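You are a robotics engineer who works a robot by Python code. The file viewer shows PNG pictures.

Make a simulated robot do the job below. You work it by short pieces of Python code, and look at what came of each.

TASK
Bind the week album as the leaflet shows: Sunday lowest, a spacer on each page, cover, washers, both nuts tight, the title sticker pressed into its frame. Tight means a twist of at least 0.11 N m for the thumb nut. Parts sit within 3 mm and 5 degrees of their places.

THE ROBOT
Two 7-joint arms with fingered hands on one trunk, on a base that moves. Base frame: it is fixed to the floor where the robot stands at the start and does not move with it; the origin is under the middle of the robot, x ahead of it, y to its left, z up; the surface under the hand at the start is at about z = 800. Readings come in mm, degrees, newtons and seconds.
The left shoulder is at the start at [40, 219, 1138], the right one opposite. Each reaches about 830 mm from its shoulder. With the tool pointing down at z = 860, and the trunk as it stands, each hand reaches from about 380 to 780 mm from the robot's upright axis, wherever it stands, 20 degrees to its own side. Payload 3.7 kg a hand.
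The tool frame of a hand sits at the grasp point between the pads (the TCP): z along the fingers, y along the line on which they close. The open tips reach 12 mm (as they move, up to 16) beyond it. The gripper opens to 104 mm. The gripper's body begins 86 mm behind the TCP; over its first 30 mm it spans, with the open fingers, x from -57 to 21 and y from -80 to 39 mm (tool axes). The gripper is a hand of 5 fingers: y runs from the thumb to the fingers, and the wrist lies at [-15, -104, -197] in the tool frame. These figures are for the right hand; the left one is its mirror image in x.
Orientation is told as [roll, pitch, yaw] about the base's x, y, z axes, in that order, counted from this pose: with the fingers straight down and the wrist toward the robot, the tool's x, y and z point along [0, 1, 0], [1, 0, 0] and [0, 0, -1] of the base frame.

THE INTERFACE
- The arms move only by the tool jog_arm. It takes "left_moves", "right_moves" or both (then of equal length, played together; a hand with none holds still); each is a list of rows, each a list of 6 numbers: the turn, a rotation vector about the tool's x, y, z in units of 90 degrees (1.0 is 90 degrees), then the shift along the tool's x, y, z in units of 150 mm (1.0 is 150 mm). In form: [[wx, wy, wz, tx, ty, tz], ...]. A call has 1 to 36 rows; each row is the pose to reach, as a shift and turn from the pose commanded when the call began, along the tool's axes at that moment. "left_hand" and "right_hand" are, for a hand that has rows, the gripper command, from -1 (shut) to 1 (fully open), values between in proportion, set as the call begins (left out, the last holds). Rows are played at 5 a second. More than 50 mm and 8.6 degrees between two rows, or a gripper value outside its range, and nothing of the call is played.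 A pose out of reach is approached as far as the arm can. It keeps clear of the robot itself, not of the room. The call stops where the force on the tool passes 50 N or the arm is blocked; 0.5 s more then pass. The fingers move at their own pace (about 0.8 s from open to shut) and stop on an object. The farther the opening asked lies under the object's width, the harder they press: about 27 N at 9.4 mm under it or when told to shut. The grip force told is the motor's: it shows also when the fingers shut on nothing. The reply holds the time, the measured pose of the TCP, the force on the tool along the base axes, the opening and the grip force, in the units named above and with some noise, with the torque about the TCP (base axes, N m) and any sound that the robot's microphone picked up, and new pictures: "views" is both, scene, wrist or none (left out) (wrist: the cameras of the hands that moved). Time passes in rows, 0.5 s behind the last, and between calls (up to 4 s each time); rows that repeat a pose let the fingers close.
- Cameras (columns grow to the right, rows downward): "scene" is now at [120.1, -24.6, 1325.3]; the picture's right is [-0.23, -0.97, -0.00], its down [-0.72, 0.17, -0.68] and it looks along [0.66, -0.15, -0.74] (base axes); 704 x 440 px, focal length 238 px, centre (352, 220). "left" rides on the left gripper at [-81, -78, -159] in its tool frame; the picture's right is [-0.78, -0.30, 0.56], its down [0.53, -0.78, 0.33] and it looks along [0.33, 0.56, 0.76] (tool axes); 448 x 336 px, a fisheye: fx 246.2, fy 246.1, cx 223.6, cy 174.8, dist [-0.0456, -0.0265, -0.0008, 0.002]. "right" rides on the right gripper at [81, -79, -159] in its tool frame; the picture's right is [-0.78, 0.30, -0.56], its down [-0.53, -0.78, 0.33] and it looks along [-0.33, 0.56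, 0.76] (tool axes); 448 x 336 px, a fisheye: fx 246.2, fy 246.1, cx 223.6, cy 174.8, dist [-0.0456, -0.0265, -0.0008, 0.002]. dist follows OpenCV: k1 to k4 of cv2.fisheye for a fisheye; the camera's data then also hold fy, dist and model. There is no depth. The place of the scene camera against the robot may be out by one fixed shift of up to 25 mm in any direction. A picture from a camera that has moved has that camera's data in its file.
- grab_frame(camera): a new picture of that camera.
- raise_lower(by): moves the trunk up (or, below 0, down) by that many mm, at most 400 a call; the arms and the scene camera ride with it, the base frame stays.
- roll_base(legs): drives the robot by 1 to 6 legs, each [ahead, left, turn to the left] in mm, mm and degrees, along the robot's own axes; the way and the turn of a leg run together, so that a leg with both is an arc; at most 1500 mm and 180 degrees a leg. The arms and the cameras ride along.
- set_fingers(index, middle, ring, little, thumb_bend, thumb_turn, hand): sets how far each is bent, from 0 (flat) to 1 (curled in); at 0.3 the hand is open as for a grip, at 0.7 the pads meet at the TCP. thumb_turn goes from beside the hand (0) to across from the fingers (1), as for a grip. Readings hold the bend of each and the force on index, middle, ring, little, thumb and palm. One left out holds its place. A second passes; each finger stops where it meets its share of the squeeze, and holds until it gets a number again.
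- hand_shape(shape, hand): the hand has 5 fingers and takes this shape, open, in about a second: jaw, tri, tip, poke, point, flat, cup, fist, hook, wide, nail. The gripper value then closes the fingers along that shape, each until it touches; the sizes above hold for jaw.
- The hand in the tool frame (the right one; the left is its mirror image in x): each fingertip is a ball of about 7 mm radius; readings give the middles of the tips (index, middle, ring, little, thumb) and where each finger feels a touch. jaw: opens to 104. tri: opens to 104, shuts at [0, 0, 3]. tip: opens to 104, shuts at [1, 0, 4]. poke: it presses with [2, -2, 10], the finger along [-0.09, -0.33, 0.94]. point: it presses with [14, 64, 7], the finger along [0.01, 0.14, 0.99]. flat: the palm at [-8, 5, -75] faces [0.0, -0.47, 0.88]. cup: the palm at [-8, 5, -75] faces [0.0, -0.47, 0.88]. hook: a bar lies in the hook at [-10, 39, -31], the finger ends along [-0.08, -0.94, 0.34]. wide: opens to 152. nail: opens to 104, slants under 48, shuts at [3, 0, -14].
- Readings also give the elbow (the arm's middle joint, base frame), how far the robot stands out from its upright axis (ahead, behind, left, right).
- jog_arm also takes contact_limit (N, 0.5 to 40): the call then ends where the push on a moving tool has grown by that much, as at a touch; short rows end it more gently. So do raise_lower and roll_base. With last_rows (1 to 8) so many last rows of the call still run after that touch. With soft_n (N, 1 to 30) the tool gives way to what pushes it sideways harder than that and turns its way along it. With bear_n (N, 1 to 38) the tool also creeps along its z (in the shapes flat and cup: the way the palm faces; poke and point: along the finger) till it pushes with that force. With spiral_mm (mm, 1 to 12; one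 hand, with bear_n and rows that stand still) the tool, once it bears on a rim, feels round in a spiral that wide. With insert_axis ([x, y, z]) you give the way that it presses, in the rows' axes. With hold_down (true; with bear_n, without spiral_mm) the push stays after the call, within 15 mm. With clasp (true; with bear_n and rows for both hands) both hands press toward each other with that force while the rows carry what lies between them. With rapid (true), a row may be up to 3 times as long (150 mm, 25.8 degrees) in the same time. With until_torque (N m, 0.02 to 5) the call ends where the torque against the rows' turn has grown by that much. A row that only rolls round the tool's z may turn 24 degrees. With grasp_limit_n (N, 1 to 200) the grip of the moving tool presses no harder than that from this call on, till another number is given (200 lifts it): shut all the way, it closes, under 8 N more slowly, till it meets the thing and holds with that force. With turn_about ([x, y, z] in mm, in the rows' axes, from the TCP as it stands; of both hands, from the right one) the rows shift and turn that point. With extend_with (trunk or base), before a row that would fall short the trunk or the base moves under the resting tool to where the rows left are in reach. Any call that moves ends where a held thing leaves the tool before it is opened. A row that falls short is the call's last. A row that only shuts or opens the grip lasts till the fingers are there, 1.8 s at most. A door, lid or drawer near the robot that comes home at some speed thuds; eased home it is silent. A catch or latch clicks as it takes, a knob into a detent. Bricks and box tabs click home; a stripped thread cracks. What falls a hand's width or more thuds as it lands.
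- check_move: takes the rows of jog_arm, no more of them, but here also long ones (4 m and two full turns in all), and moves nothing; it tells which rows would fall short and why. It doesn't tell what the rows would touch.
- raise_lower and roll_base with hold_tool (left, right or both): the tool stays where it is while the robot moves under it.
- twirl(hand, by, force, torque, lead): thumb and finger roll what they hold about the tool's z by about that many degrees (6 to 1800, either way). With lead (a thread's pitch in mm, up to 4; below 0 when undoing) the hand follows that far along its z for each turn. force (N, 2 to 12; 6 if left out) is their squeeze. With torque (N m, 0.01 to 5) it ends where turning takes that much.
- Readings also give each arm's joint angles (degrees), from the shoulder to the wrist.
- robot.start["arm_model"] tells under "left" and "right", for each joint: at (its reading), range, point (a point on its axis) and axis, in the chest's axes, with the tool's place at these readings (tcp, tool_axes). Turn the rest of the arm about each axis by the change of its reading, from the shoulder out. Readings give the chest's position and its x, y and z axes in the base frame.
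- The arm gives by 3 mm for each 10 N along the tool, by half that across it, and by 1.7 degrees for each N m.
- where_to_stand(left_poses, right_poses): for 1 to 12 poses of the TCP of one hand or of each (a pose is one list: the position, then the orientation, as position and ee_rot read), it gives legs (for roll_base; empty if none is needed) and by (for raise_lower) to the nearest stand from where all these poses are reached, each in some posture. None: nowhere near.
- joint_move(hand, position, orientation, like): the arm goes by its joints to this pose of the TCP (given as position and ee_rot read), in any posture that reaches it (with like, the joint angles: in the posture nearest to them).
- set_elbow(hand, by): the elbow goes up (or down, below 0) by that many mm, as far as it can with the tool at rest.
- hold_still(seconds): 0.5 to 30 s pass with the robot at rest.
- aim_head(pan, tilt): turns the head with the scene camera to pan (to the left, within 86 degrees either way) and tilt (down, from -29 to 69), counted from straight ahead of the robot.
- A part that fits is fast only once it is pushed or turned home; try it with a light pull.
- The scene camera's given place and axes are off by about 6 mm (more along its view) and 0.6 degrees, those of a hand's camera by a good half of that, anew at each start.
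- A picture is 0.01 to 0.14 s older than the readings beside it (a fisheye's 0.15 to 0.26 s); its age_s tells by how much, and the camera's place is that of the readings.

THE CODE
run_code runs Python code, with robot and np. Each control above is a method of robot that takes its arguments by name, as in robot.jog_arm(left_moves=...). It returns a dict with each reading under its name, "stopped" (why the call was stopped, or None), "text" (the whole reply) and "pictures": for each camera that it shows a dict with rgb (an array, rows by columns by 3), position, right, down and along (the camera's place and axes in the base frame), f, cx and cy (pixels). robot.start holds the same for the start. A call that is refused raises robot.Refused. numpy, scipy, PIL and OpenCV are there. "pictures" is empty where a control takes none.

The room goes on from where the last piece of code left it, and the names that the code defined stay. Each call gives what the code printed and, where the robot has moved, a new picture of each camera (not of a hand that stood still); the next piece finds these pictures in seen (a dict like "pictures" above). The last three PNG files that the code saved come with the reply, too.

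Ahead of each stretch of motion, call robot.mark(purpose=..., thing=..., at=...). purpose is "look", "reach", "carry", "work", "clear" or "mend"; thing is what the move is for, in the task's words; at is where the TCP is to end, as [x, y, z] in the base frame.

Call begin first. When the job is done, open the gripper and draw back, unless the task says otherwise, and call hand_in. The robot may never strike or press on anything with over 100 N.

Request:
begin()

```text
The code runs in /workdir/runs/start0.
clock: 0.0
left_position: [541.6, 68.7, 1121.1]
left_ee_rot: [0.0, 0.1, 0.0]
left_force: [-0.4, -0.1, -0.3]
left_moment: [-0.01, 0.03, -0.01]
left_finger_gap: 103.4
left_gripper_force: 0.0
left_shape: jaw
left_bend: [0.3, 0.3, 0.3, 0.3, 0.3, 0.97]
left_finger forces: [0.0, 0.0, 0.1, 0.0, 0.0, 0.0]
left_fingertips: [[-5.9, 58.3, 2.3], [11.4, 59.4, 3.9], [27.3, 59.2, -0.1], [42.5, 57.0, -19.3], [0.7, -59.4, 2.1]]
left_joint angles: [102.3, 24.8, -72.9, 91.6, -112.2, 96.3, -117.8]
left_elbow: [329.1, 332.8, 1205.6]
right_position: [362.9, -376.0, 1192.5]
right_ee_rot: [0.1, 0.2, 0.0]
right_force: [-0.6, 0.3, 0.1]
right_moment: [-0.01, 0.03, 0.03]
right_finger_gap: 103.6
right_gripper_force: 0.0
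right_shape: jaw
right_bend: [0.3, 0.3, 0.3, 0.3, 0.3, 0.97]
right_finger forces: [0.0, 0.0, 0.1, 0.0, 0.0, 0.0]
right_fingertips: [[6.1, 58.2, 2.6], [-10.5, 58.8, 3.7], [-28.1, 59.2, 0.4], [-42.8, 56.7, -18.7], [0.4, -58.1, 2.3]]
right_joint angles: [88.3, 72.4, -29.6, 112.3, 88.1, -115.3, 33.5]
right_elbow: [145.4, -518.2, 1152.3]
trunk travel left (down, up): [-375.0, 96.0]
robot x, y, heading: [-2.1, 0.5, 0.1]
stands out: [617.0, 359.0, 405.0, 594.0]
chest position: [3.4, -0.3, 1137.3]
chest axes: [[1.0, 0.0, -0.0018], [0.0, 1.0, 0.0014], [0.0018, -0.0014, 1.0]]
head pan, tilt: [-13.1, 47.2]
at 0 s; pictures: scene, right, left
```

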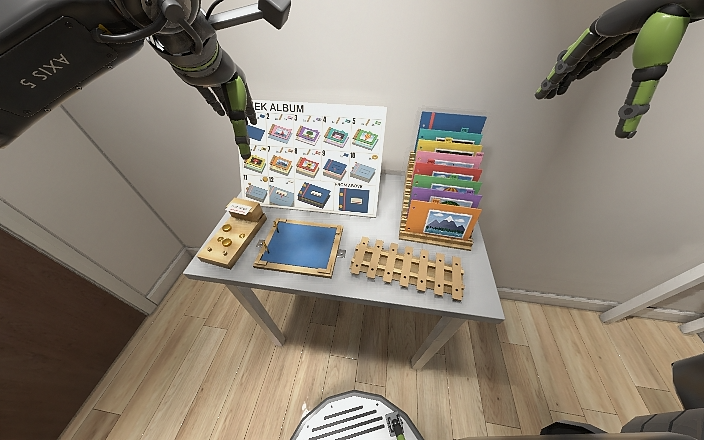

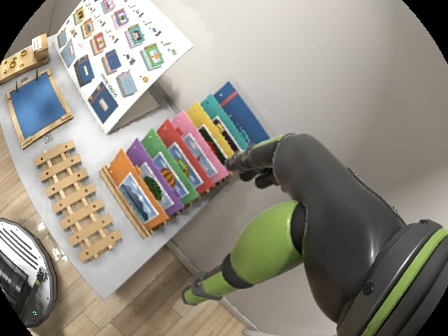

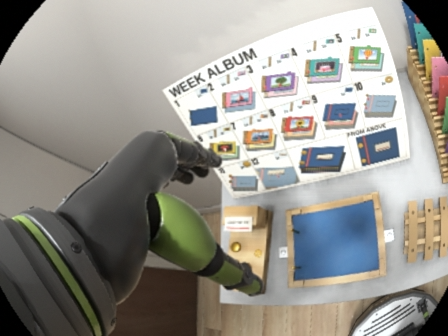

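```python
import cv2, os, json
from PIL import Image
print(os.getcwd())
print(robot.start.keys())
for k,p in robot.start['pictures'].items():
    print(k,{kk:(vv if kk!='rgb' else vv.shape) for kk,vv in p.items()})
print(robot.start['arm_model'])
def save(p,name,box=None,s=4):
    im=p['rgb'] if isinstance(p,dict) else p
    if box: im=im[box[1]:box[3],box[0]:box[2]]
    im=cv2.resize(np.ascontiguousarray(im),None,fx=s,fy=s,interpolation=cv2.INTER_CUBIC)
    Image.fromarray(im).save(name)
P0=robot.start['pictures']
save(P0['scene'],'a.png',(170,90,520,330),4)
save(P0['left'],'b.png',(150,0,448,310),4)
save(P0['right'],'c.png',(0,0,290,310),4)
print([m for m in dir(robot) if not m.startswith('_')])
```

```text
/workdir/runs/start0
dict_keys(['stopped', 'text', 'clock', 'left_position', 'left_ee_rot', 'left_force', 'left_moment', 'left_finger_gap', 'left_gripper_force', 'left_shape', 'left_bend', 'left_finger forces', 'left_fingertips', 'left_joint angles', 'left_elbow', 'right_position', 'right_ee_rot', 'right_force', 'right_moment', 'right_finger_gap', 'right_gripper_force', 'right_shape', 'right_bend', 'right_finger forces', 'right_fingertips', 'right_joint angles', 'right_elbow', 'trunk travel left (down, up)', 'robot x, y, heading', 'stands out', 'chest position', 'chest axes', 'head pan, tilt', 'pictures', 'arm_model'])
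scene {'position': array([ 120.1,  -24.6, 1325.3]), 'right': array([-0.2265, -0.974 , -0.001 ]), 'down': array([-0.7163,  0.1673, -0.6774]), 'along': array([ 0.66  , -0.1528, -0.7356]), 'f': 238.2, 'cx': 352.0, 'cy': 220.0, 'age_s': 0.053, 'rgb': (440, 704, 3)}
right {'position': array([ 283.4, -295.5, 1351. ]), 'right': array([ 0.2984, -0.7762,  0.5554]), 'down': array([-0.7763, -0.536 , -0.3319]), 'along': array([ 0.5553, -0.3321, -0.7624]), 'f': 246.2, 'cx': 223.6, 'cy': 174.8, 'fy': 246.1, 'dist': array([-0.0456, -0.0265, -0.0008,  0.002 ]), 'model': 'fisheye', 'age_s': 0.187, 'rgb': (336, 448, 3)}
left {'position': array([ 463.1,  -12.4, 1278.3]), 'right': array([-0.2975, -0.7752, -0.5571]), 'down': array([-0.7767,  0.5359, -0.3309]), 'along': array([ 0.5551,  0.3343, -0.7616]), 'f': 246.2, 'cx': 223.6, 'cy': 174.8, 'fy': 246.1, 'dist': array([-0.0456, -0.0265, -0.0008,  0.002 ]), 'model': 'fisheye', 'age_s': 0.2, 'rgb': (336, 448, 3)}
{'left': {'at': [102.34, 24.78, -72.88, 91.56, -112.25, 96.33, -117.83], 'range': [[-66.0, 170.0], [-23.0, 147.0], [-147.0, 147.0], [2.0, 144.0], [-164.0, 164.0], [-115.0, 115.0], [-172.0, 172.0]], 'point': [[38.0, 152.2, 0.4], [38.0, 220.7, 0.3], [122.4, 260.6, 18.9], [325.8, 336.4, 69.7], [372.1, 262.0, 108.5], [432.5, 87.2, 182.0], [465.7, 87.1, 138.2]], 'axis': [[0.0, -1.0, 0.0014], [-0.2155, 0.0014, 0.9765], [-0.8866, -0.4194, -0.1951], [0.3264, -0.2686, -0.9063], [-0.3034, 0.8783, -0.3696], [0.705, 0.4678, 0.533], [-0.6037, 0.0014, 0.7972]], 'slides': [False, False, False, False, False, False, False], 'tcp': [537.4, 71.8, -14.9], 'tool_axes': [[0.0, 1.0, -0.0018], [1.0, 0.0, 0.0024], [0.0024, -0.0018, -1.0]]}, 'right': {'at': [88.31, 72.43, -29.6, 112.26, 88.12, -115.28, 33.46], 'range': [[-66.0, 170.0], [-23.0, 147.0], [-147.0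, 147.0], [2.0, 144.0], [-164.0, 164.0], [-115.0, 115.0], [-172.0, 172.0]], 'point': [[38.0, -149.0, 0.9], [38.0, -217.5, 1.0], [66.7, -308.3, 0.3], [143.6, -516.9, 15.9], [185.2, -486.6, 96.7], [253.6, -387.0, 254.9], [286.8, -387.0, 211.1]], 'axis': [[0.0, -1.0, 0.0014], [-0.0277, -0.0014, -0.9996], [0.3018, -0.9533, -0.007], [-0.8149, -0.2618, 0.517], [0.3435, 0.5003, 0.7948], [0.4397, -0.8335, 0.3346], [0.6037, -0.0015, -0.7972]], 'slides': [False, False, False, False, False, False, False], 'tcp': [358.5, -372.3, 57.9], 'tool_axes': [[-0.0003, 1.0, -0.0021], [1.0, 0.0003, 0.0024], [0.0024, -0.0021, -1.0]]}}
['Refused', 'start']
at 0 s; pictures: a.png, b.png, c.png
```

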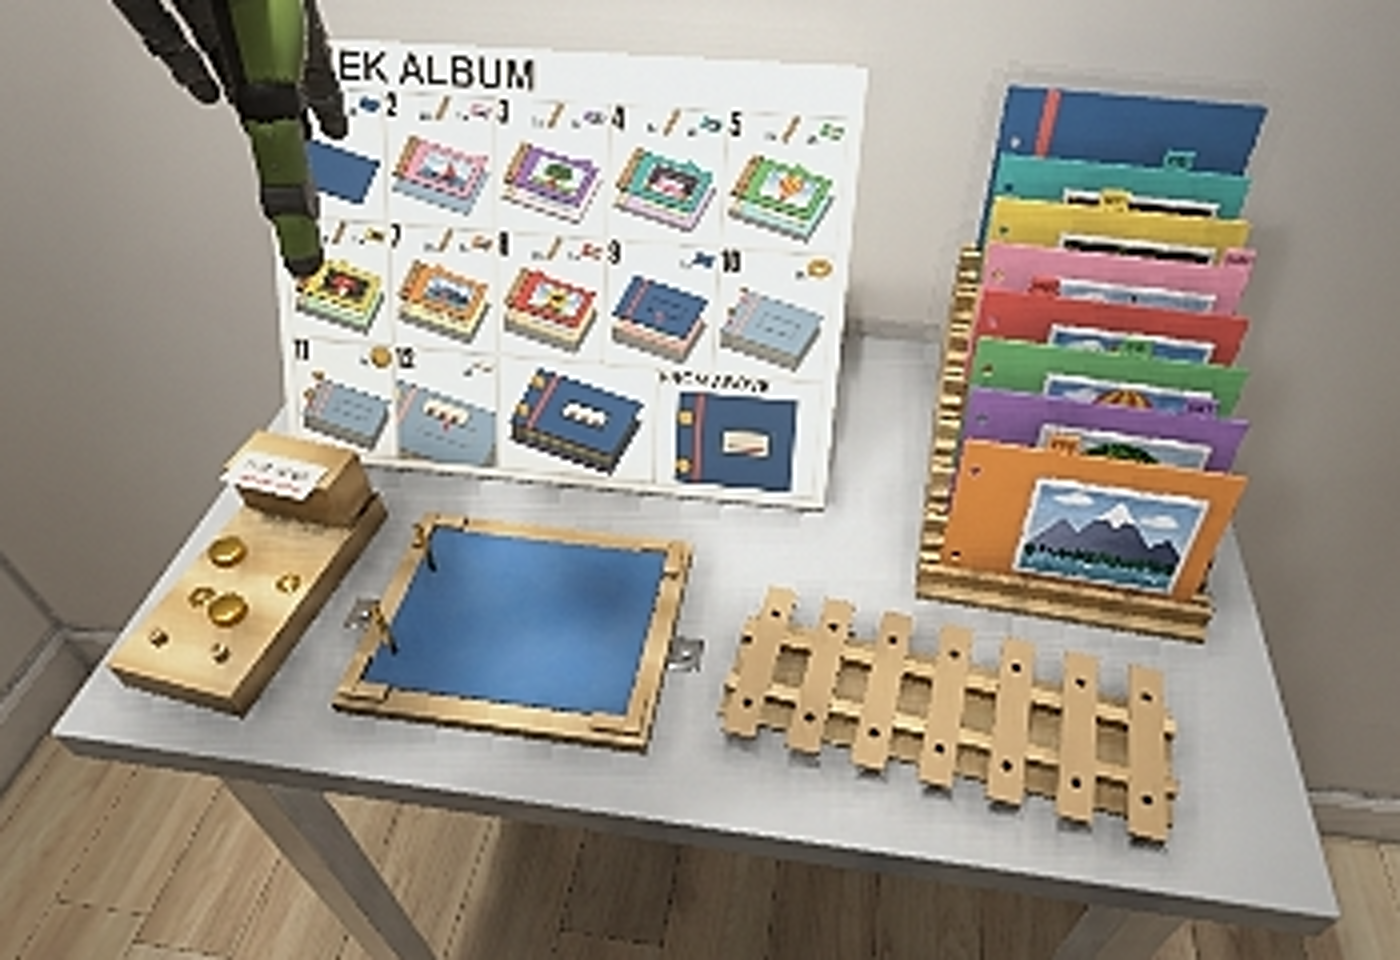

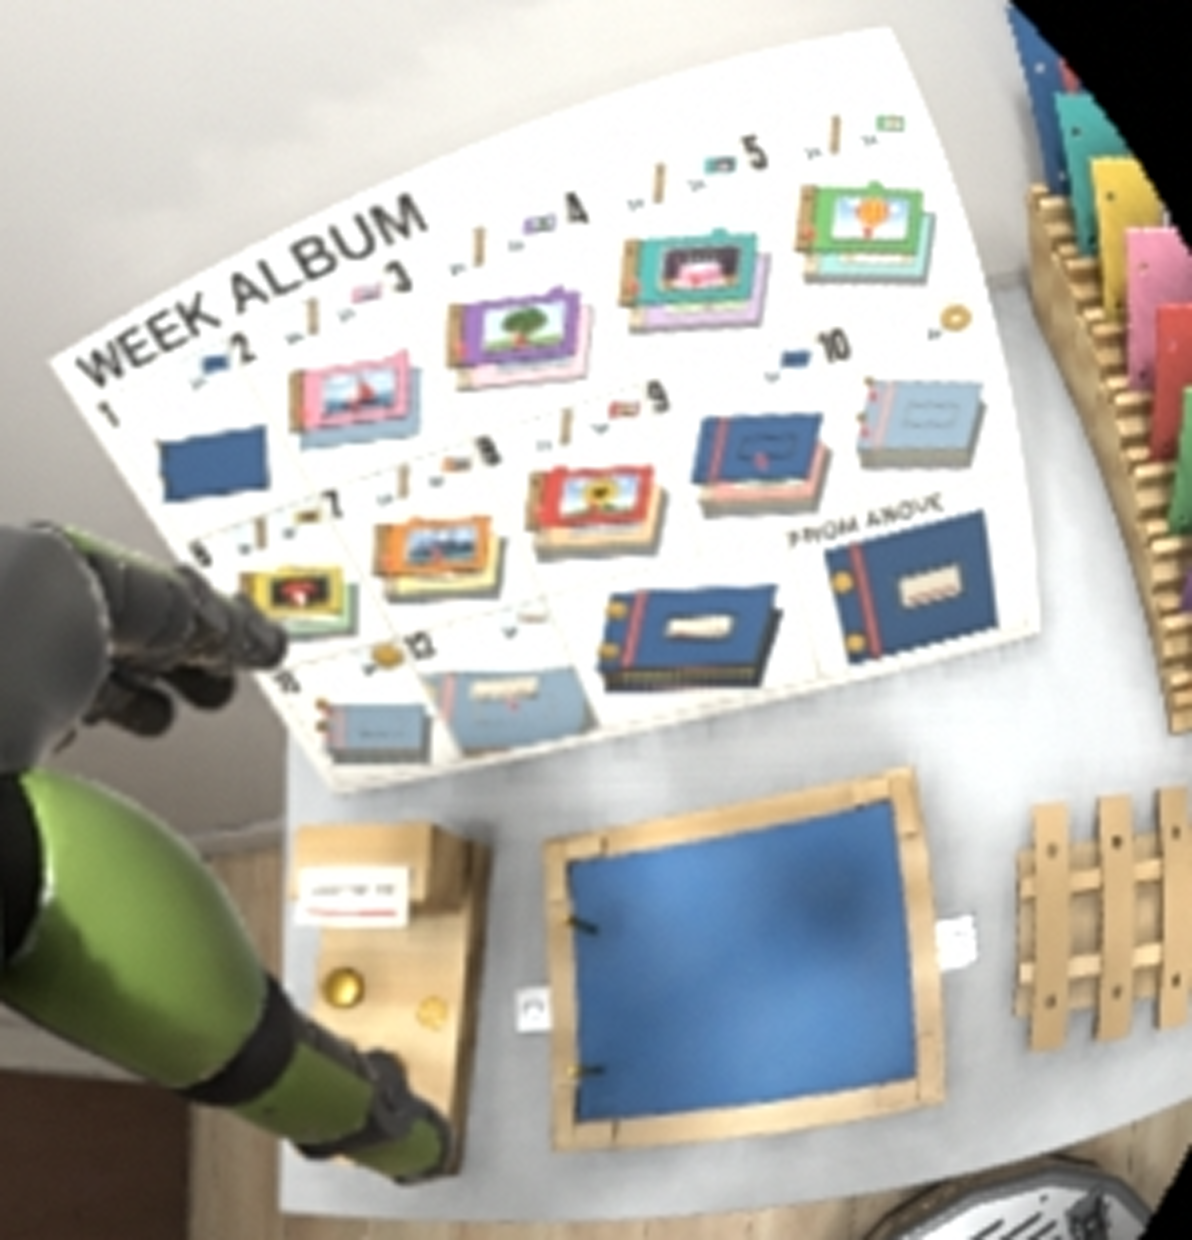

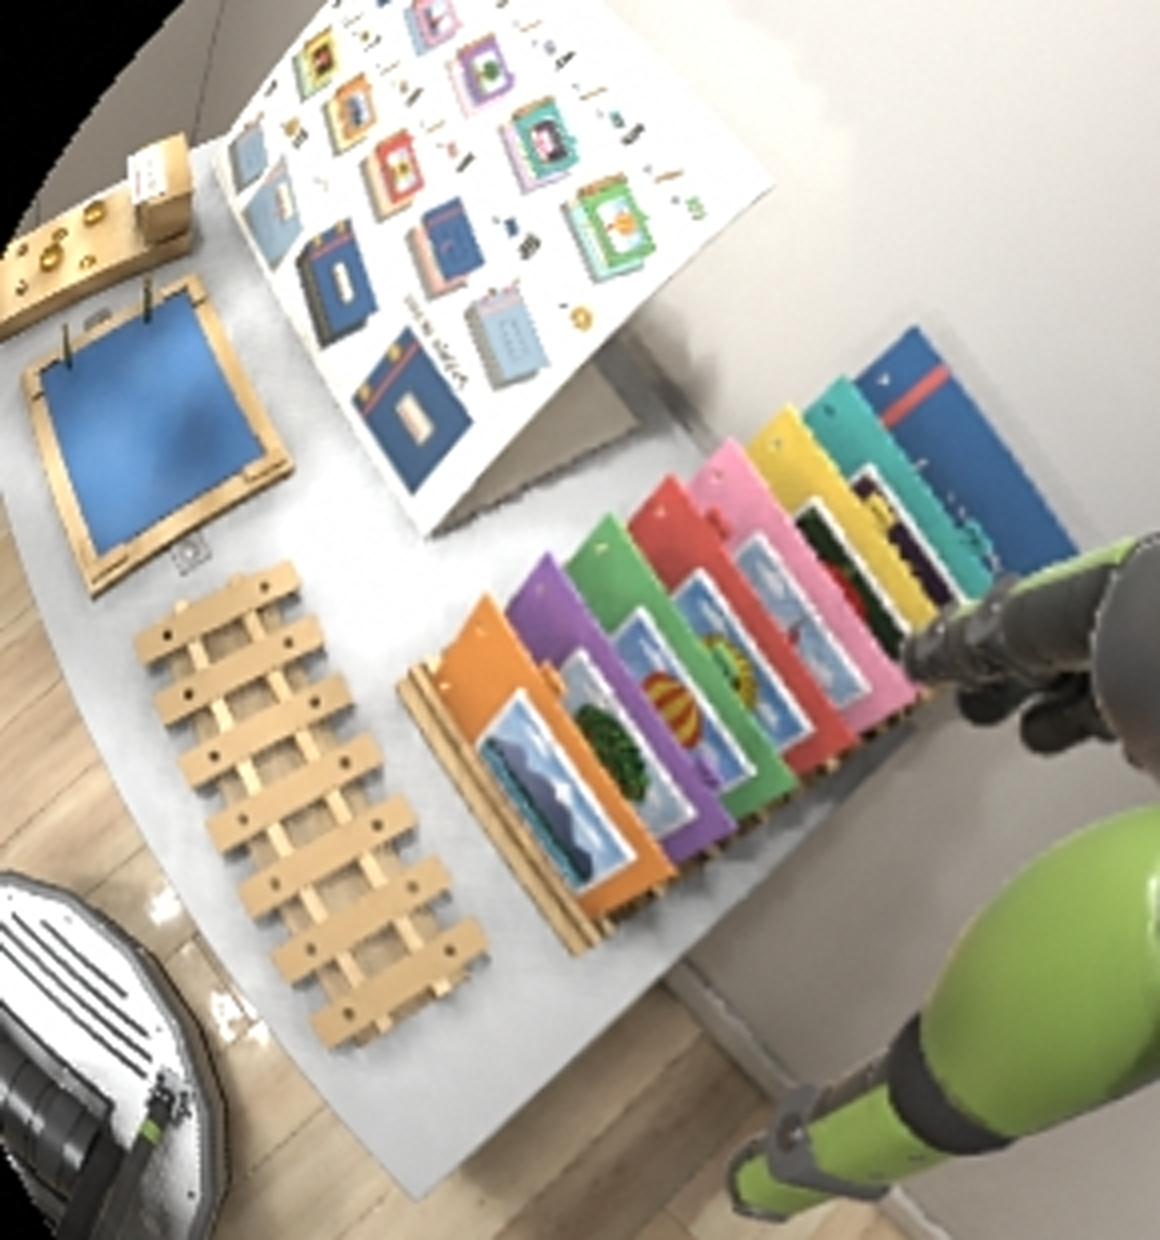

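```python
from scipy.spatial.transform import Rotation as Rot
from scipy.optimize import least_squares
np.set_printoptions(precision=2,suppress=True,linewidth=170)
def camR(p):
    R=np.array([p['right'],p['down'],p['along']],float).T
    u,s,vt=np.linalg.svd(R); return u@vt
def proj(p,X):
    X=np.atleast_2d(np.asarray(X,float)); c=(X-p['position'])@camR(p)
    if p.get('model')=='fisheye':
        r=np.hypot(c[:,0],c[:,1]); th=np.arctan2(r,c[:,2]); k=p['dist']
        td=th*(1+k[0]*th**2+k[1]*th**4+k[2]*th**6+k[3]*th**8)
        s=td/np.maximum(r,1e-9)
        return np.c_[p['cx']+p['f']*c[:,0]*s,p['cy']+p['fy']*c[:,1]*s]
    return np.c_[p['cx']+p['f']*c[:,0]/c[:,2],p['cy']+p['f']*c[:,1]/c[:,2]]
def ray(p,uv):
    uv=np.atleast_2d(np.asarray(uv,float))
    x=(uv[:,0]-p['cx'])/p['f']; y=(uv[:,1]-p['cy'])/p.get('fy',p['f'])
    if p.get('model')=='fisheye':
        td=np.hypot(x,y); th=td.copy(); k=p['dist']
        for i in range(30):
            th=td/(1+k[0]*th**2+k[1]*th**4+k[2]*th**6+k[3]*th**8)
        s=np.sin(th)/np.maximum(td,1e-9); d=np.c_[x*s,y*s,np.cos(th)]
    else:
        d=np.c_[x,y,np.ones_like(x)]; d/=np.linalg.norm(d,axis=1)[:,None]
    return d@camR(p).T
def onz(p,uv,z):
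    d=ray(p,uv); t=(z-p['position'][2])/d[:,2]; return p['position']+d*t[:,None]
def onplane(p,uv,o,n):
    d=ray(p,uv); t=((np.asarray(o)-p['position'])@n)/(d@n); return p['position']+d*t[:,None]
def tri(obs):
    A=np.zeros((3,3));b=np.zeros(3)
    for p,uv in obs:
        d=ray(p,uv)[0]; M=np.eye(3)-np.outer(d,d); A+=M; b+=M@p['position']
    X=np.linalg.solve(A,b)
    return X,[np.round(proj(p,X)[0]-uv,1) for p,uv in obs]
def grab(cam,n=6):
    ps=[]
    for i in range(n):
        r=robot.grab_frame(camera=cam)
        ps.append(r['pictures'][cam] if 'pictures' in r else r)
    p=dict(ps[-1]); p['rgb']=np.clip(np.mean([q['rgb'].astype(float) for q in ps],0)+.5,0,255).astype(np.uint8)
    for k in ['position','right','down','along']: p[k]=np.mean([q[k] for q in ps],0)
    return p
def view(p,name,box=None,s=4,pts=None,grid=10,gain=1):
    im=p['rgb']
    if box is None: box=(0,0,im.shape[1],im.shape[0])
    box=[int(b) for b in box]; box=[max(0,box[0]),max(0,box[1]),min(im.shape[1],box[2]),min(im.shape[0],box[3])]
    im=np.ascontiguousarray(im[box[1]:box[3],box[0]:box[2]])
    im=cv2.resize(im,None,fx=s,fy=s,interpolation=cv2.INTER_CUBIC)
    if gain!=1: im=np.clip(255*(im/255.)**(1/gain),0,255).astype(np.uint8)
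    f=lambda u,v:(int(round((u-box[0]+.5)*s-.5)),int(round((v-box[1]+.5)*s-.5)))
    if grid:
        for u in range((box[0]//grid+1)*grid,box[2],grid):
            x=f(u,0)[0]; cv2.line(im,(x,0),(x,8),(255,0,0),1); cv2.putText(im,str(u),(x-12,20),0,.4,(255,0,0),1)
        for v in range((box[1]//grid+1)*grid,box[3],grid):
            y=f(0,v)[1]; cv2.line(im,(0,y),(8,y),(255,0,0),1); cv2.putText(im,str(v),(10,y+4),0,.4,(255,0,0),1)
    if pts is not None:
        for u,v in np.atleast_2d(pts):
            if abs(u)<5000 and abs(v)<5000: cv2.drawMarker(im,f(u,v),(255,0,255),cv2.MARKER_CROSS,9,1)
    if name: Image.fromarray(im).save(name)
    return im
r=robot.grab_frame(camera='scene'); print(r.keys()); print(r.get('text'))
S0=grab('scene');L0=grab('left');R0=grab('right')
view(S0,'a.png',(190,185,360,290),8)
view(S0,'b.png',(340,100,500,310),6)
view(L0,'c.png',(160,30,420,210),6)
```

```text
dict_keys(['stopped', 'text', 'taken', 'pictures'])
taken
at 0 s; pictures: a.png, b.png, c.png
```

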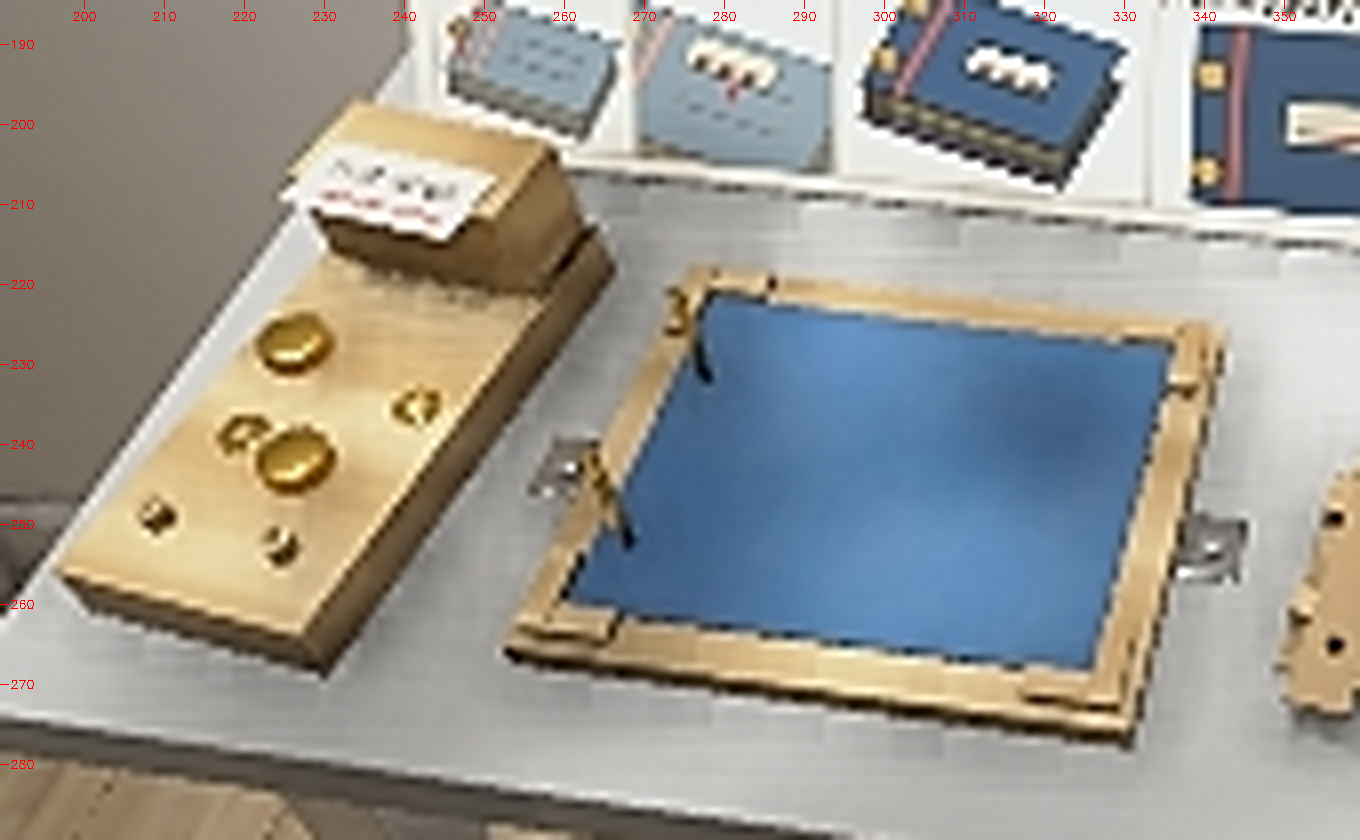

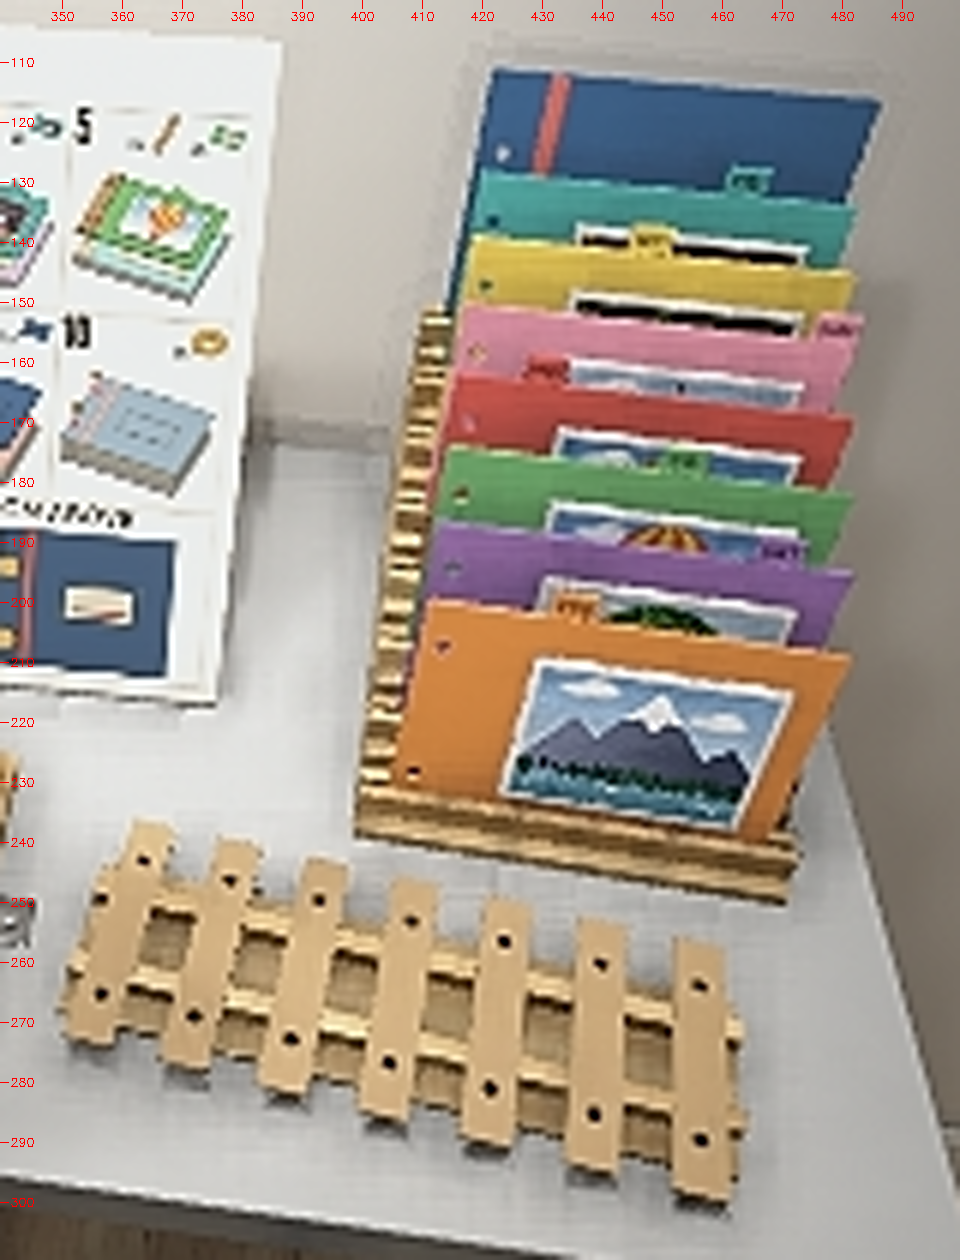

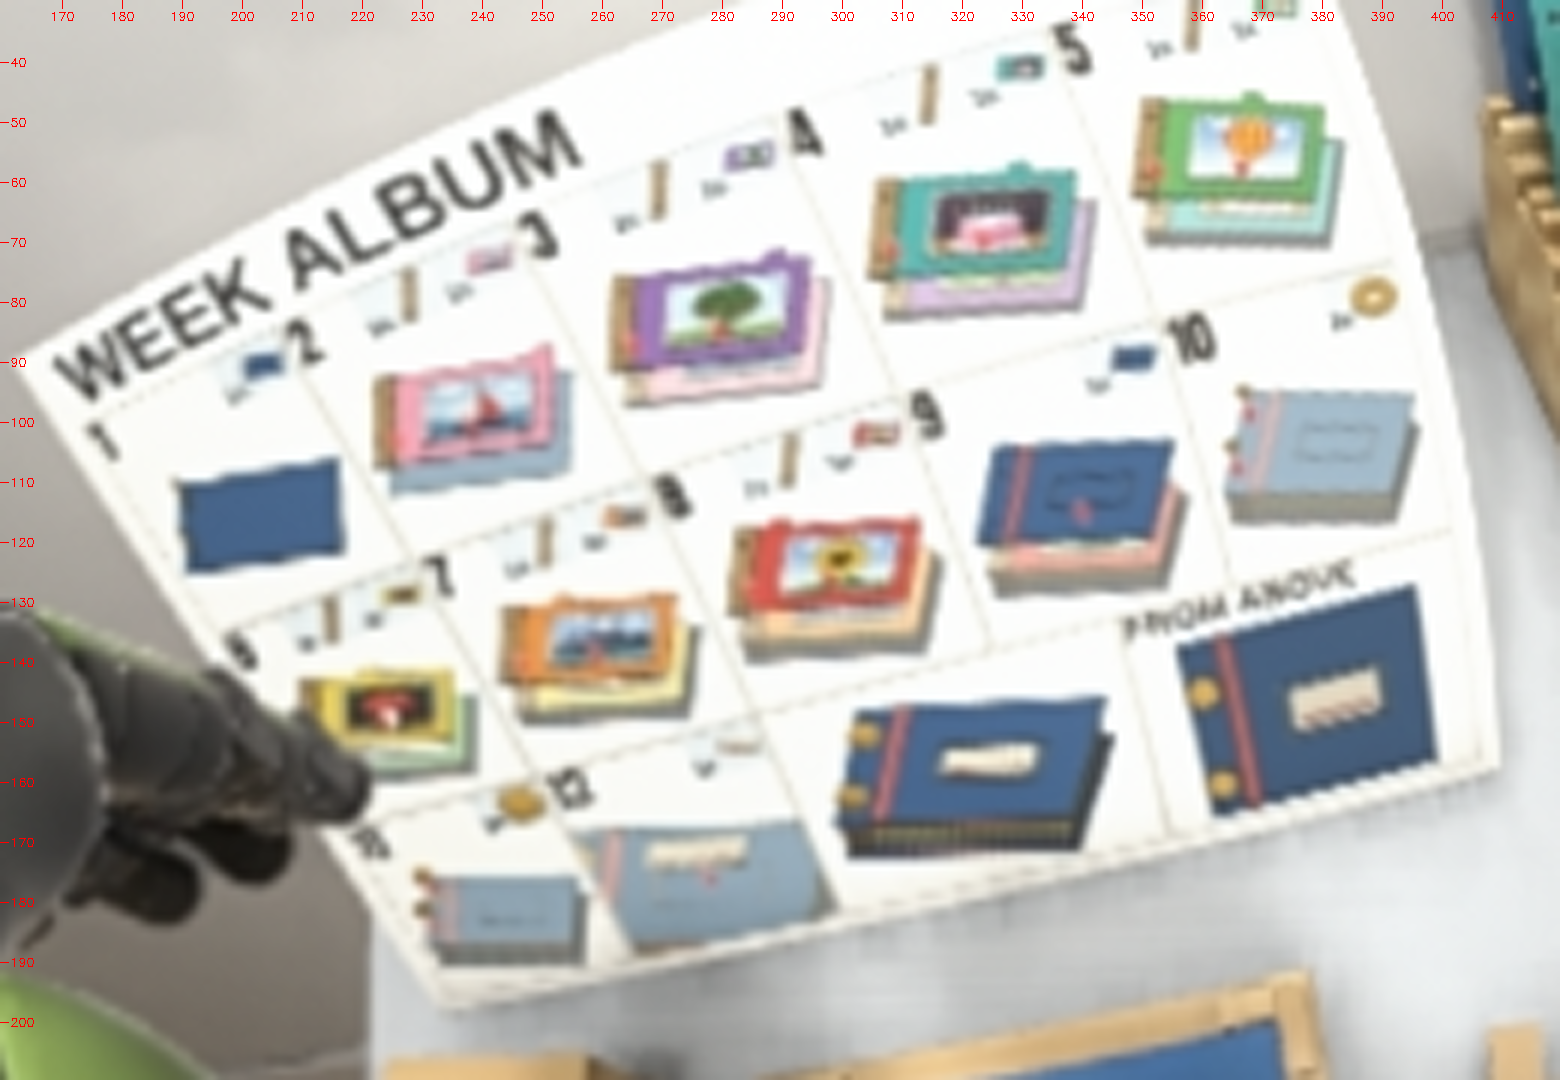

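```python
view(L0,'a.png',(215,180,448,310),6)
view(R0,'b.png',(0,25,130,275),6)
view(R0,'c.png',(90,70,290,250),7)
```

```text
at 0 s; pictures: a.png, b.png, c.png
```

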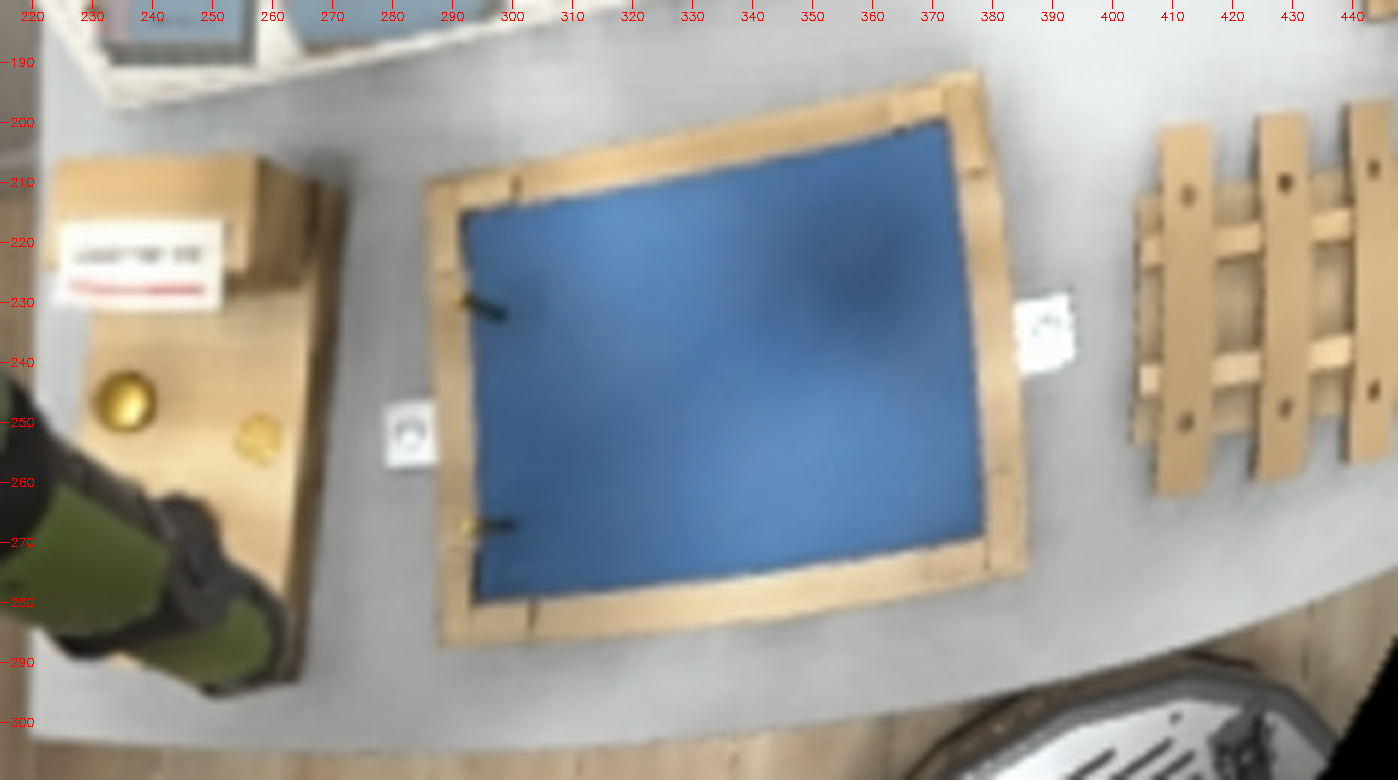

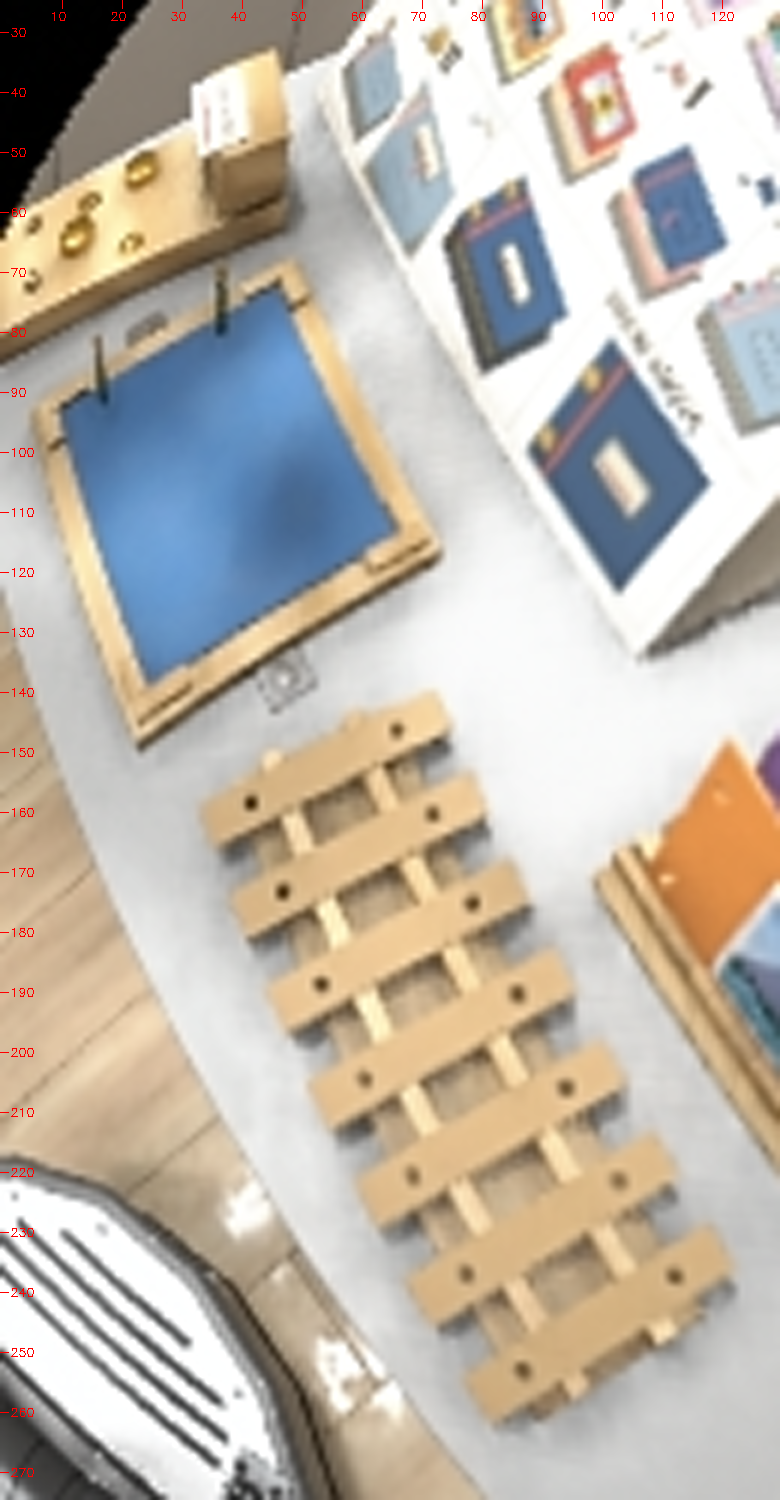

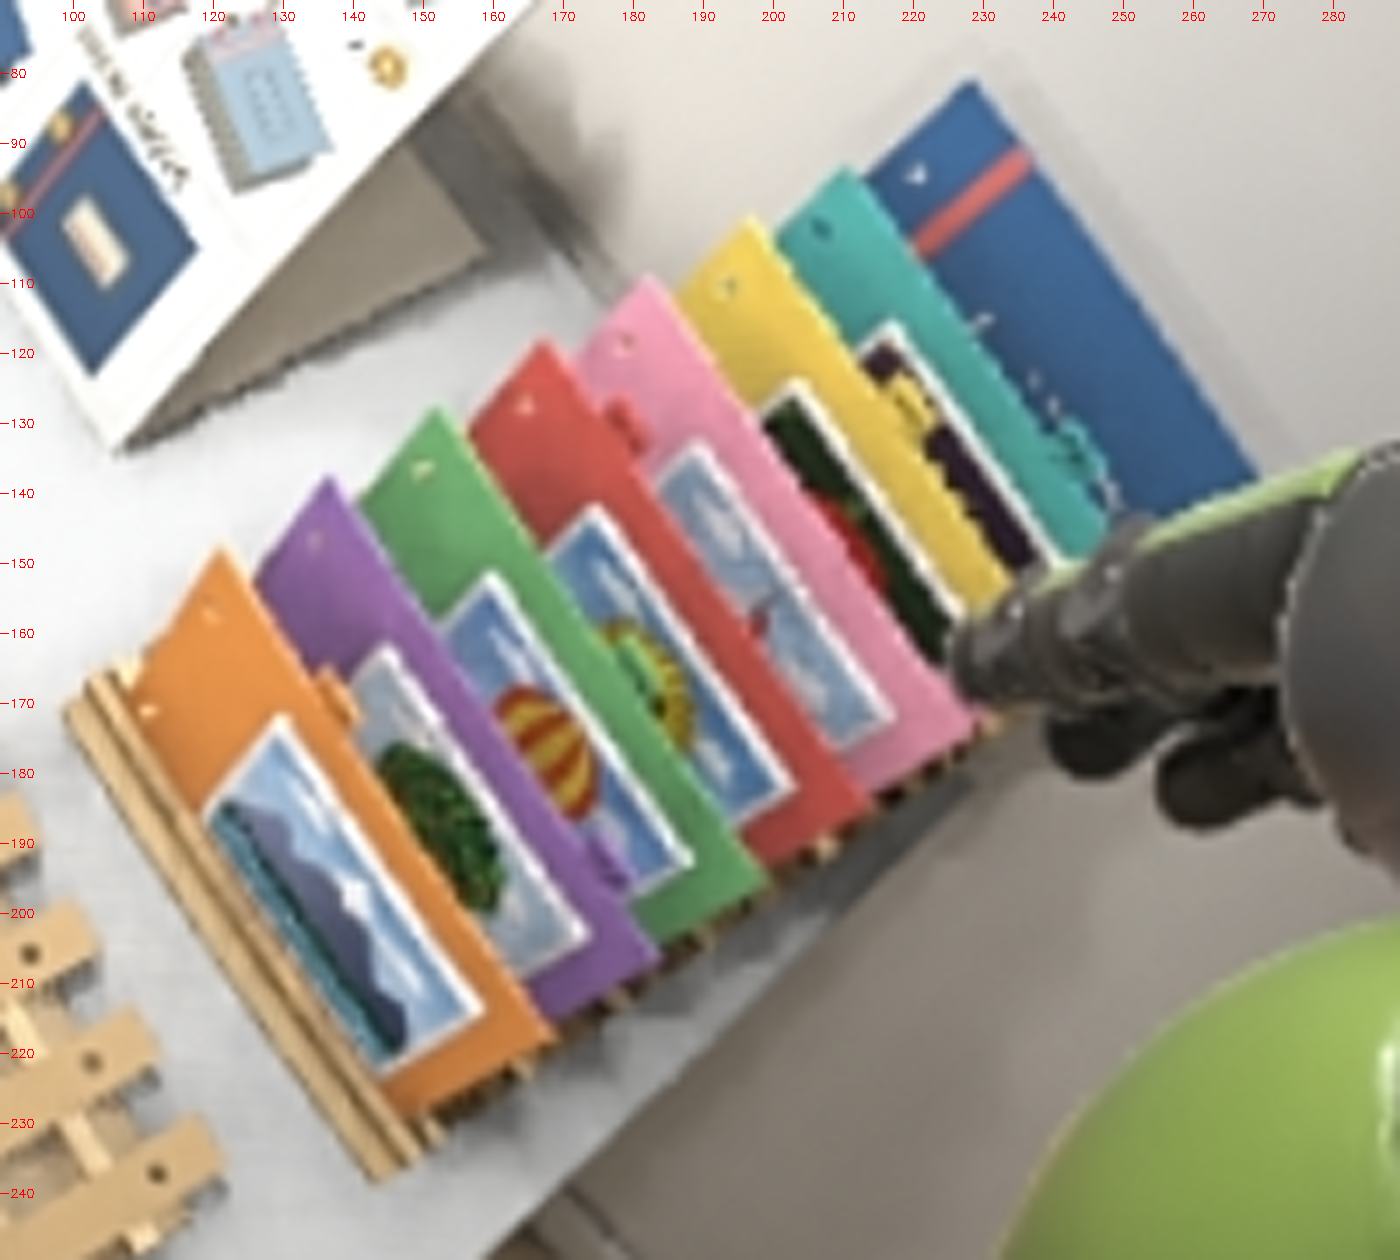

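```python
def px(box,s): return lambda x,y:np.array([box[0]+(x+.5)/s-.5,box[1]+(y+.5)/s-.5])
sa=px((190,185),8); sb=px((340,100),6); la=px((215,180),6); rb=px((0,25),6); rc=px((90,70),7); lc=px((160,30),6)
OB={
'postF_base':dict(S=sa(707,381),L=la(503,316),R=rb(221,333)),
'postN_base':dict(S=sa(630,546),L=la(516,525),R=rb(104,403)),
'postF_top':dict(S=sa(675,290),L=la(459,298),R=rb(222,266)),
'postN_top':dict(S=sa(588,452),L=la(464,526),R=rb(98,334)),
'back_FL':dict(S=sa(707,291),L=la(460,212),R=rb(280,289)),
'back_FR':dict(S=sa(1177,345),L=la(946,119),R=rb(396,530)),
'back_NR':dict(S=sa(1093,668),L=la(984,535),R=rb(149,686)),
'back_NL':dict(S=sa(562,600),L=la(474,603),R=rb(60,408)),
'nutF':dict(S=sa(294,341),L=la(125,401),R=rb(141,169)),
'nutN':dict(S=sa(294,457),R=rb(76,237)),
'washR':dict(S=sa(415,407),L=la(258,439),R=rb(132,243)),
'washL':dict(S=sa(243,433),R=rb(89,203)),
'pegL':dict(S=sa(157,516),R=rb(33,224)),
'pegR':dict(S=sa(281,546),R=rb(31,282)),
'stk_FR':dict(S=sa(497,172),L=la(222,219),R=rb(248,146)),
'stk_NR':dict(S=sa(449,241),L=la(222,309),R=rb(203,158)),
'stk_NL':dict(S=sa(279,199),L=la(54,306),R=rb(191,92)),
'stk_FL':dict(S=sa(328,140),L=la(62,221),R=rb(237,71)),
'leaf_BR':dict(S=sb(216,706),L=lc(1499,768),R=rb(637,657)),
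'leaf_wash':dict(S=sb(209,342),L=lc(1373,297),R=rc(387,67)),
'sp0F':dict(S=sb(143,860),L=la(1188,194),R=rb(397,730)),
'sp0N':dict(S=sb(101,993),L=la(1186,422),R=rb(250,802)),
'sp1F':dict(S=sb(230,880),L=la(1285,182),R=rb(432,814)),
'sp1N':dict(S=sb(194,1016),L=la(1285,407),R=rb(282,891)),
'sp2F':dict(S=sb(319,900),L=la(1373,168),R=rb(472,902)),
'sp2N':dict(S=sb(290,1039),L=la(1373,391),R=rb(321,984)),
'sp3F':dict(S=sb(411,920),R=rb(517,993)),
'sp3N':dict(S=sb(389,1062),R=rb(365,1079)),
'sp4F':dict(S=sb(504,941),R=rb(566,1087)),
'sp4N':dict(S=sb(490,1088),R=rb(413,1175)),
'sp5F':dict(S=sb(600,963),R=rb(619,1180)),
'sp5N':dict(S=sb(594,1114),R=rb(466,1273)),
'sp6F':dict(S=sb(699,985),R=rb(675,1276)),
'sp6N':dict(S=sb(701,1139),R=rb(523,1369)),
'or_TL':dict(S=sb(427,600),R=rc(221,547)),
'or_TR':dict(S=sb(851,656),R=rc(558,1040)),
'or_h1':dict(S=sb(443,646),R=rc(210,613)),
'or_h2':dict(S=sb(413,771),R=rc(149,710)),
'pu_TL':dict(S=sb(438,521),R=rc(329,475)),
'pu_TR':dict(S=sb(853,569),R=rc(663,961)),
'pu_h1':dict(S=sb(453,567),R=rc(316,540)),
'gr_TL':dict(S=sb(447,446),R=rc(437,405)),
'gr_TR':dict(S=sb(853,494),R=rc(769,882)),
'gr_h1':dict(S=sb(460,493),R=rc(423,470)),
're_TL':dict(S=sb(456,373),R=rc(544,338)),
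're_TR':dict(S=sb(852,416),R=rc(872,801)),
're_h1':dict(S=sb(468,422),R=rc(526,404)),
'pi_TL':dict(S=sb(465,304),R=rc(649,273)),
'pi_h1':dict(S=sb(477,351),R=rc(626,342)),
'ye_TL':dict(S=sb(473,236),R=rc(749,214)),
'ye_h1':dict(S=sb(486,285),R=rc(728,286)),
'te_TL':dict(S=sb(481,171),R=rc(847,165)),
'te_h1':dict(S=sb(493,220),R=rc(822,228)),
'co_TL':dict(S=sb(493,68),R=rc(971,78)),
'co_h1':dict(S=sb(503,152),R=rc(917,174)),
'rack_NL':dict(S=sb(356,834),R=rc(62,712)),
'rack_NR':dict(S=sb(787,902),R=rc(378,1186)),
}
C0=dict(S=S0,L=L0,R=R0)
for k,o in OB.items():
    X,res=tri([(C0[c],uv) for c,uv in o.items()]); print(k,X,res)
```

```text
postF_base [582.48  84.18 812.79] [array([-1.2,  0. ]), array([1.4, 0.4]), array([ 0.6, -0.3])]
postN_base [517.05 109.32 812.78] [array([-1.,  0.]), array([1. , 0.5]), array([ 0.6, -0.2])]
postF_top [582.27  83.86 860.03] [array([-1.2,  0. ]), array([1.5, 0.2]), array([ 0.5, -0.3])]
postN_top [518.21 110.2  861.06] [array([-1.3,  0.1]), array([1.5, 0.3]), array([ 0.6, -0.4])]
back_FL [623.02  81.88 812.  ] [array([-0.5,  0.9]), array([ 1.5, -0.1]), array([ 0.6, -1.3])]
back_FR [556.96 -75.76 817.37] [array([-2. ,  0.3]), array([2.2, 0.2]), array([ 1.1, -0.4])]
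back_NR [435.62 -27.17 815.81] [array([-2.1,  0.4]), array([2.1, 0.3]), array([ 1.1, -0.4])]
back_NL [499.35 130.53 814.66] [array([-1.4,  0.1]), array([1.4, 0.1]), array([ 0.5, -0.3])]
nutF [615.6  216.3  831.08] [array([-0.5,  0.2]), array([0.7, 0.5]), array([ 0.5, -0.5])]
nutN [559.18 206.72 834.85] [array([0.1, 0.2]), array([ 0. , -0.2])]
washR [583.43 177.1  823.34] [array([-0.7,  0.1]), array([0.9, 0.1]), array([ 0.3, -0.3])]
washL [581.24 228.57 827.54] [array([-0.1, -0.1]), array([-0. ,  0.1])]
pegL [549.41 249.13 830.99] [array([-0.2, -0.3]), array([-0.1,  0.3])]
pegR [525.65 207.7  833.07] [array([-0., -0.]), array([-0.,  0.])]
stk_FR [641.92 140.42 866.58] [array([-0.7,  1.1]), array([2.1, 0.1]), array([ 0.8, -1.7])]
stk_NR [617.61 154.97 864.48] [array([-0.6,  0. ]), array([ 0.8, -0.3]), array([ 0. , -0.1])]
stk_NL [646.39 210.64 866.63] [array([-0.2,  0.7]), array([1. , 0.1]), array([ 0.4, -1. ])]
stk_FL [671.13 196.48 868.8 ] [array([-0.1,  0.6]), array([0.8, 0.4]), array([ 0.6, -0.9])]
leaf_BR [ 582.16 -198.14  803.22] [array([-2. ,  0.6]), array([ 2. , -0.3]), array([ 1.1, -0.4])]
leaf_wash [ 668.91 -210.49  953.9 ] [array([-1.9,  1.5]), array([ 2.2, -1.3]), array([ 1. , -0.8])]
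sp0F [ 488.07 -135.61  816.17] [array([-1.9,  0.6]), array([2. , 0.2]), array([ 1.3, -0.6])]
sp0N [ 426.65 -101.22  816.18] [array([-2.1,  0.4]), array([1.8, 0.4]), array([ 1.3, -0.3])]
sp1F [ 468.85 -169.52  816.13] [array([-2.1,  0.7]), array([1.9, 0.1]), array([ 1.3, -0.5])]
sp1N [ 407.33 -135.22  816.25] [array([-2.2,  0.5]), array([1.8, 0.4]), array([ 1.4, -0.4])]
sp2F [ 449.89 -203.61  815.81] [array([-2.3,  0.8]), array([1.9, 0.1]), array([ 1.4, -0.5])]
sp2N [ 388.37 -169.4   815.49] [array([-2.4,  0.8]), array([1.8, 0.1]), array([ 1.4, -0.5])]
sp3F [ 422.75 -237.75  832.08] [array([-0.2, -0.2]), array([-0. ,  0.4])]
sp3N [ 363.27 -204.56  831.31] [array([-0.3, -0.3]), array([0. , 0.4])]
sp4F [ 403.94 -270.89  832.4 ] [array([-0.2, -0.2]), array([0. , 0.3])]
sp4N [ 344.43 -237.55  831.57] [array([-0.4, -0.4]), array([0. , 0.6])]
sp5F [ 385.31 -303.93  832.78] [array([-0.3, -0.3]), array([0. , 0.5])]
sp5N [ 325.44 -270.66  832.14] [array([-0.5, -0.4]), array([0. , 0.7])]
sp6F [ 365.92 -336.96  834.02] [array([-0.3, -0.2]), array([0. , 0.3])]
sp6N [ 306.74 -303.42  833.82] [array([-0.6, -0.5]), array([0.1, 0.7])]
or_TL [ 505.03 -260.8   932.52] [array([0.2, 0.2]), array([ 0. , -0.3])]
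or_TR [ 435.13 -406.    935.76] [array([0.1, 0.1]), array([-0. , -0.1])]
or_h1 [ 495.66 -267.48  914.  ] [array([0.2, 0.2]), array([ 0. , -0.3])]
or_h2 [ 488.79 -263.93  844.58] [array([0., 0.]), array([ 0., -0.])]
pu_TL [ 534.4  -275.11  947.24] [array([0.2, 0.2]), array([ 0. , -0.4])]
pu_TR [ 463.34 -418.05  953.33] [array([0.3, 0.2]), array([-0. , -0.4])]
pu_h1 [ 525.93 -281.9   928.27] [array([0.1, 0.2]), array([ 0. , -0.3])]
gr_TL [ 564.45 -289.17  960.93] [array([0.2, 0.3]), array([ 0.1, -0.5])]
gr_TR [ 494.09 -432.98  964.3 ] [array([0.1, 0.1]), array([-0. , -0.2])]
gr_h1 [ 557.76 -296.42  940.11] [array([0.2, 0.2]), array([ 0. , -0.3])]
re_TL [ 594.24 -303.18  975.2 ] [array([0.2, 0.3]), array([ 0.1, -0.5])]
re_TR [ 524.44 -445.99  978.82] [array([0.1, 0.1]), array([ 0. , -0.2])]
re_h1 [ 587.82 -310.42  953.5 ] [array([0.2, 0.2]), array([ 0. , -0.4])]
pi_TL [ 624.38 -317.2   989.12] [array([0.1, 0.2]), array([ 0.1, -0.3])]
pi_h1 [ 615.96 -323.93  969.21] [array([0.3, 0.4]), array([ 0.1, -0.6])]
ye_TL [ 653.68 -330.77 1003.73] [array([0.2, 0.3]), array([ 0.1, -0.4])]
ye_h1 [ 646.94 -339.39  981.73] [array([0.3, 0.5]), array([ 0.1, -0.7])]
te_TL [ 684.33 -345.82 1016.6 ] [array([0.3, 0.5]), array([ 0.2, -0.8])]
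te_h1 [ 676.56 -352.71  996.35] [array([0.3, 0.4]), array([ 0.1, -0.6])]
co_TL [ 716.87 -359.13 1047.91] [array([0.3, 0.6]), array([ 0.2, -0.8])]
co_h1 [ 705.12 -366.75 1013.55] [array([0.3, 0.5]), array([ 0.2, -0.7])]
rack_NL [ 481.18 -237.92  817.31] [array([-0.2, -0.2]), array([-0. ,  0.3])]
rack_NR [ 400.68 -402.38  822.35] [array([-0.2, -0.2]), array([0. , 0.3])]
at 0 s; pictures: none, as the robot has not moved
```

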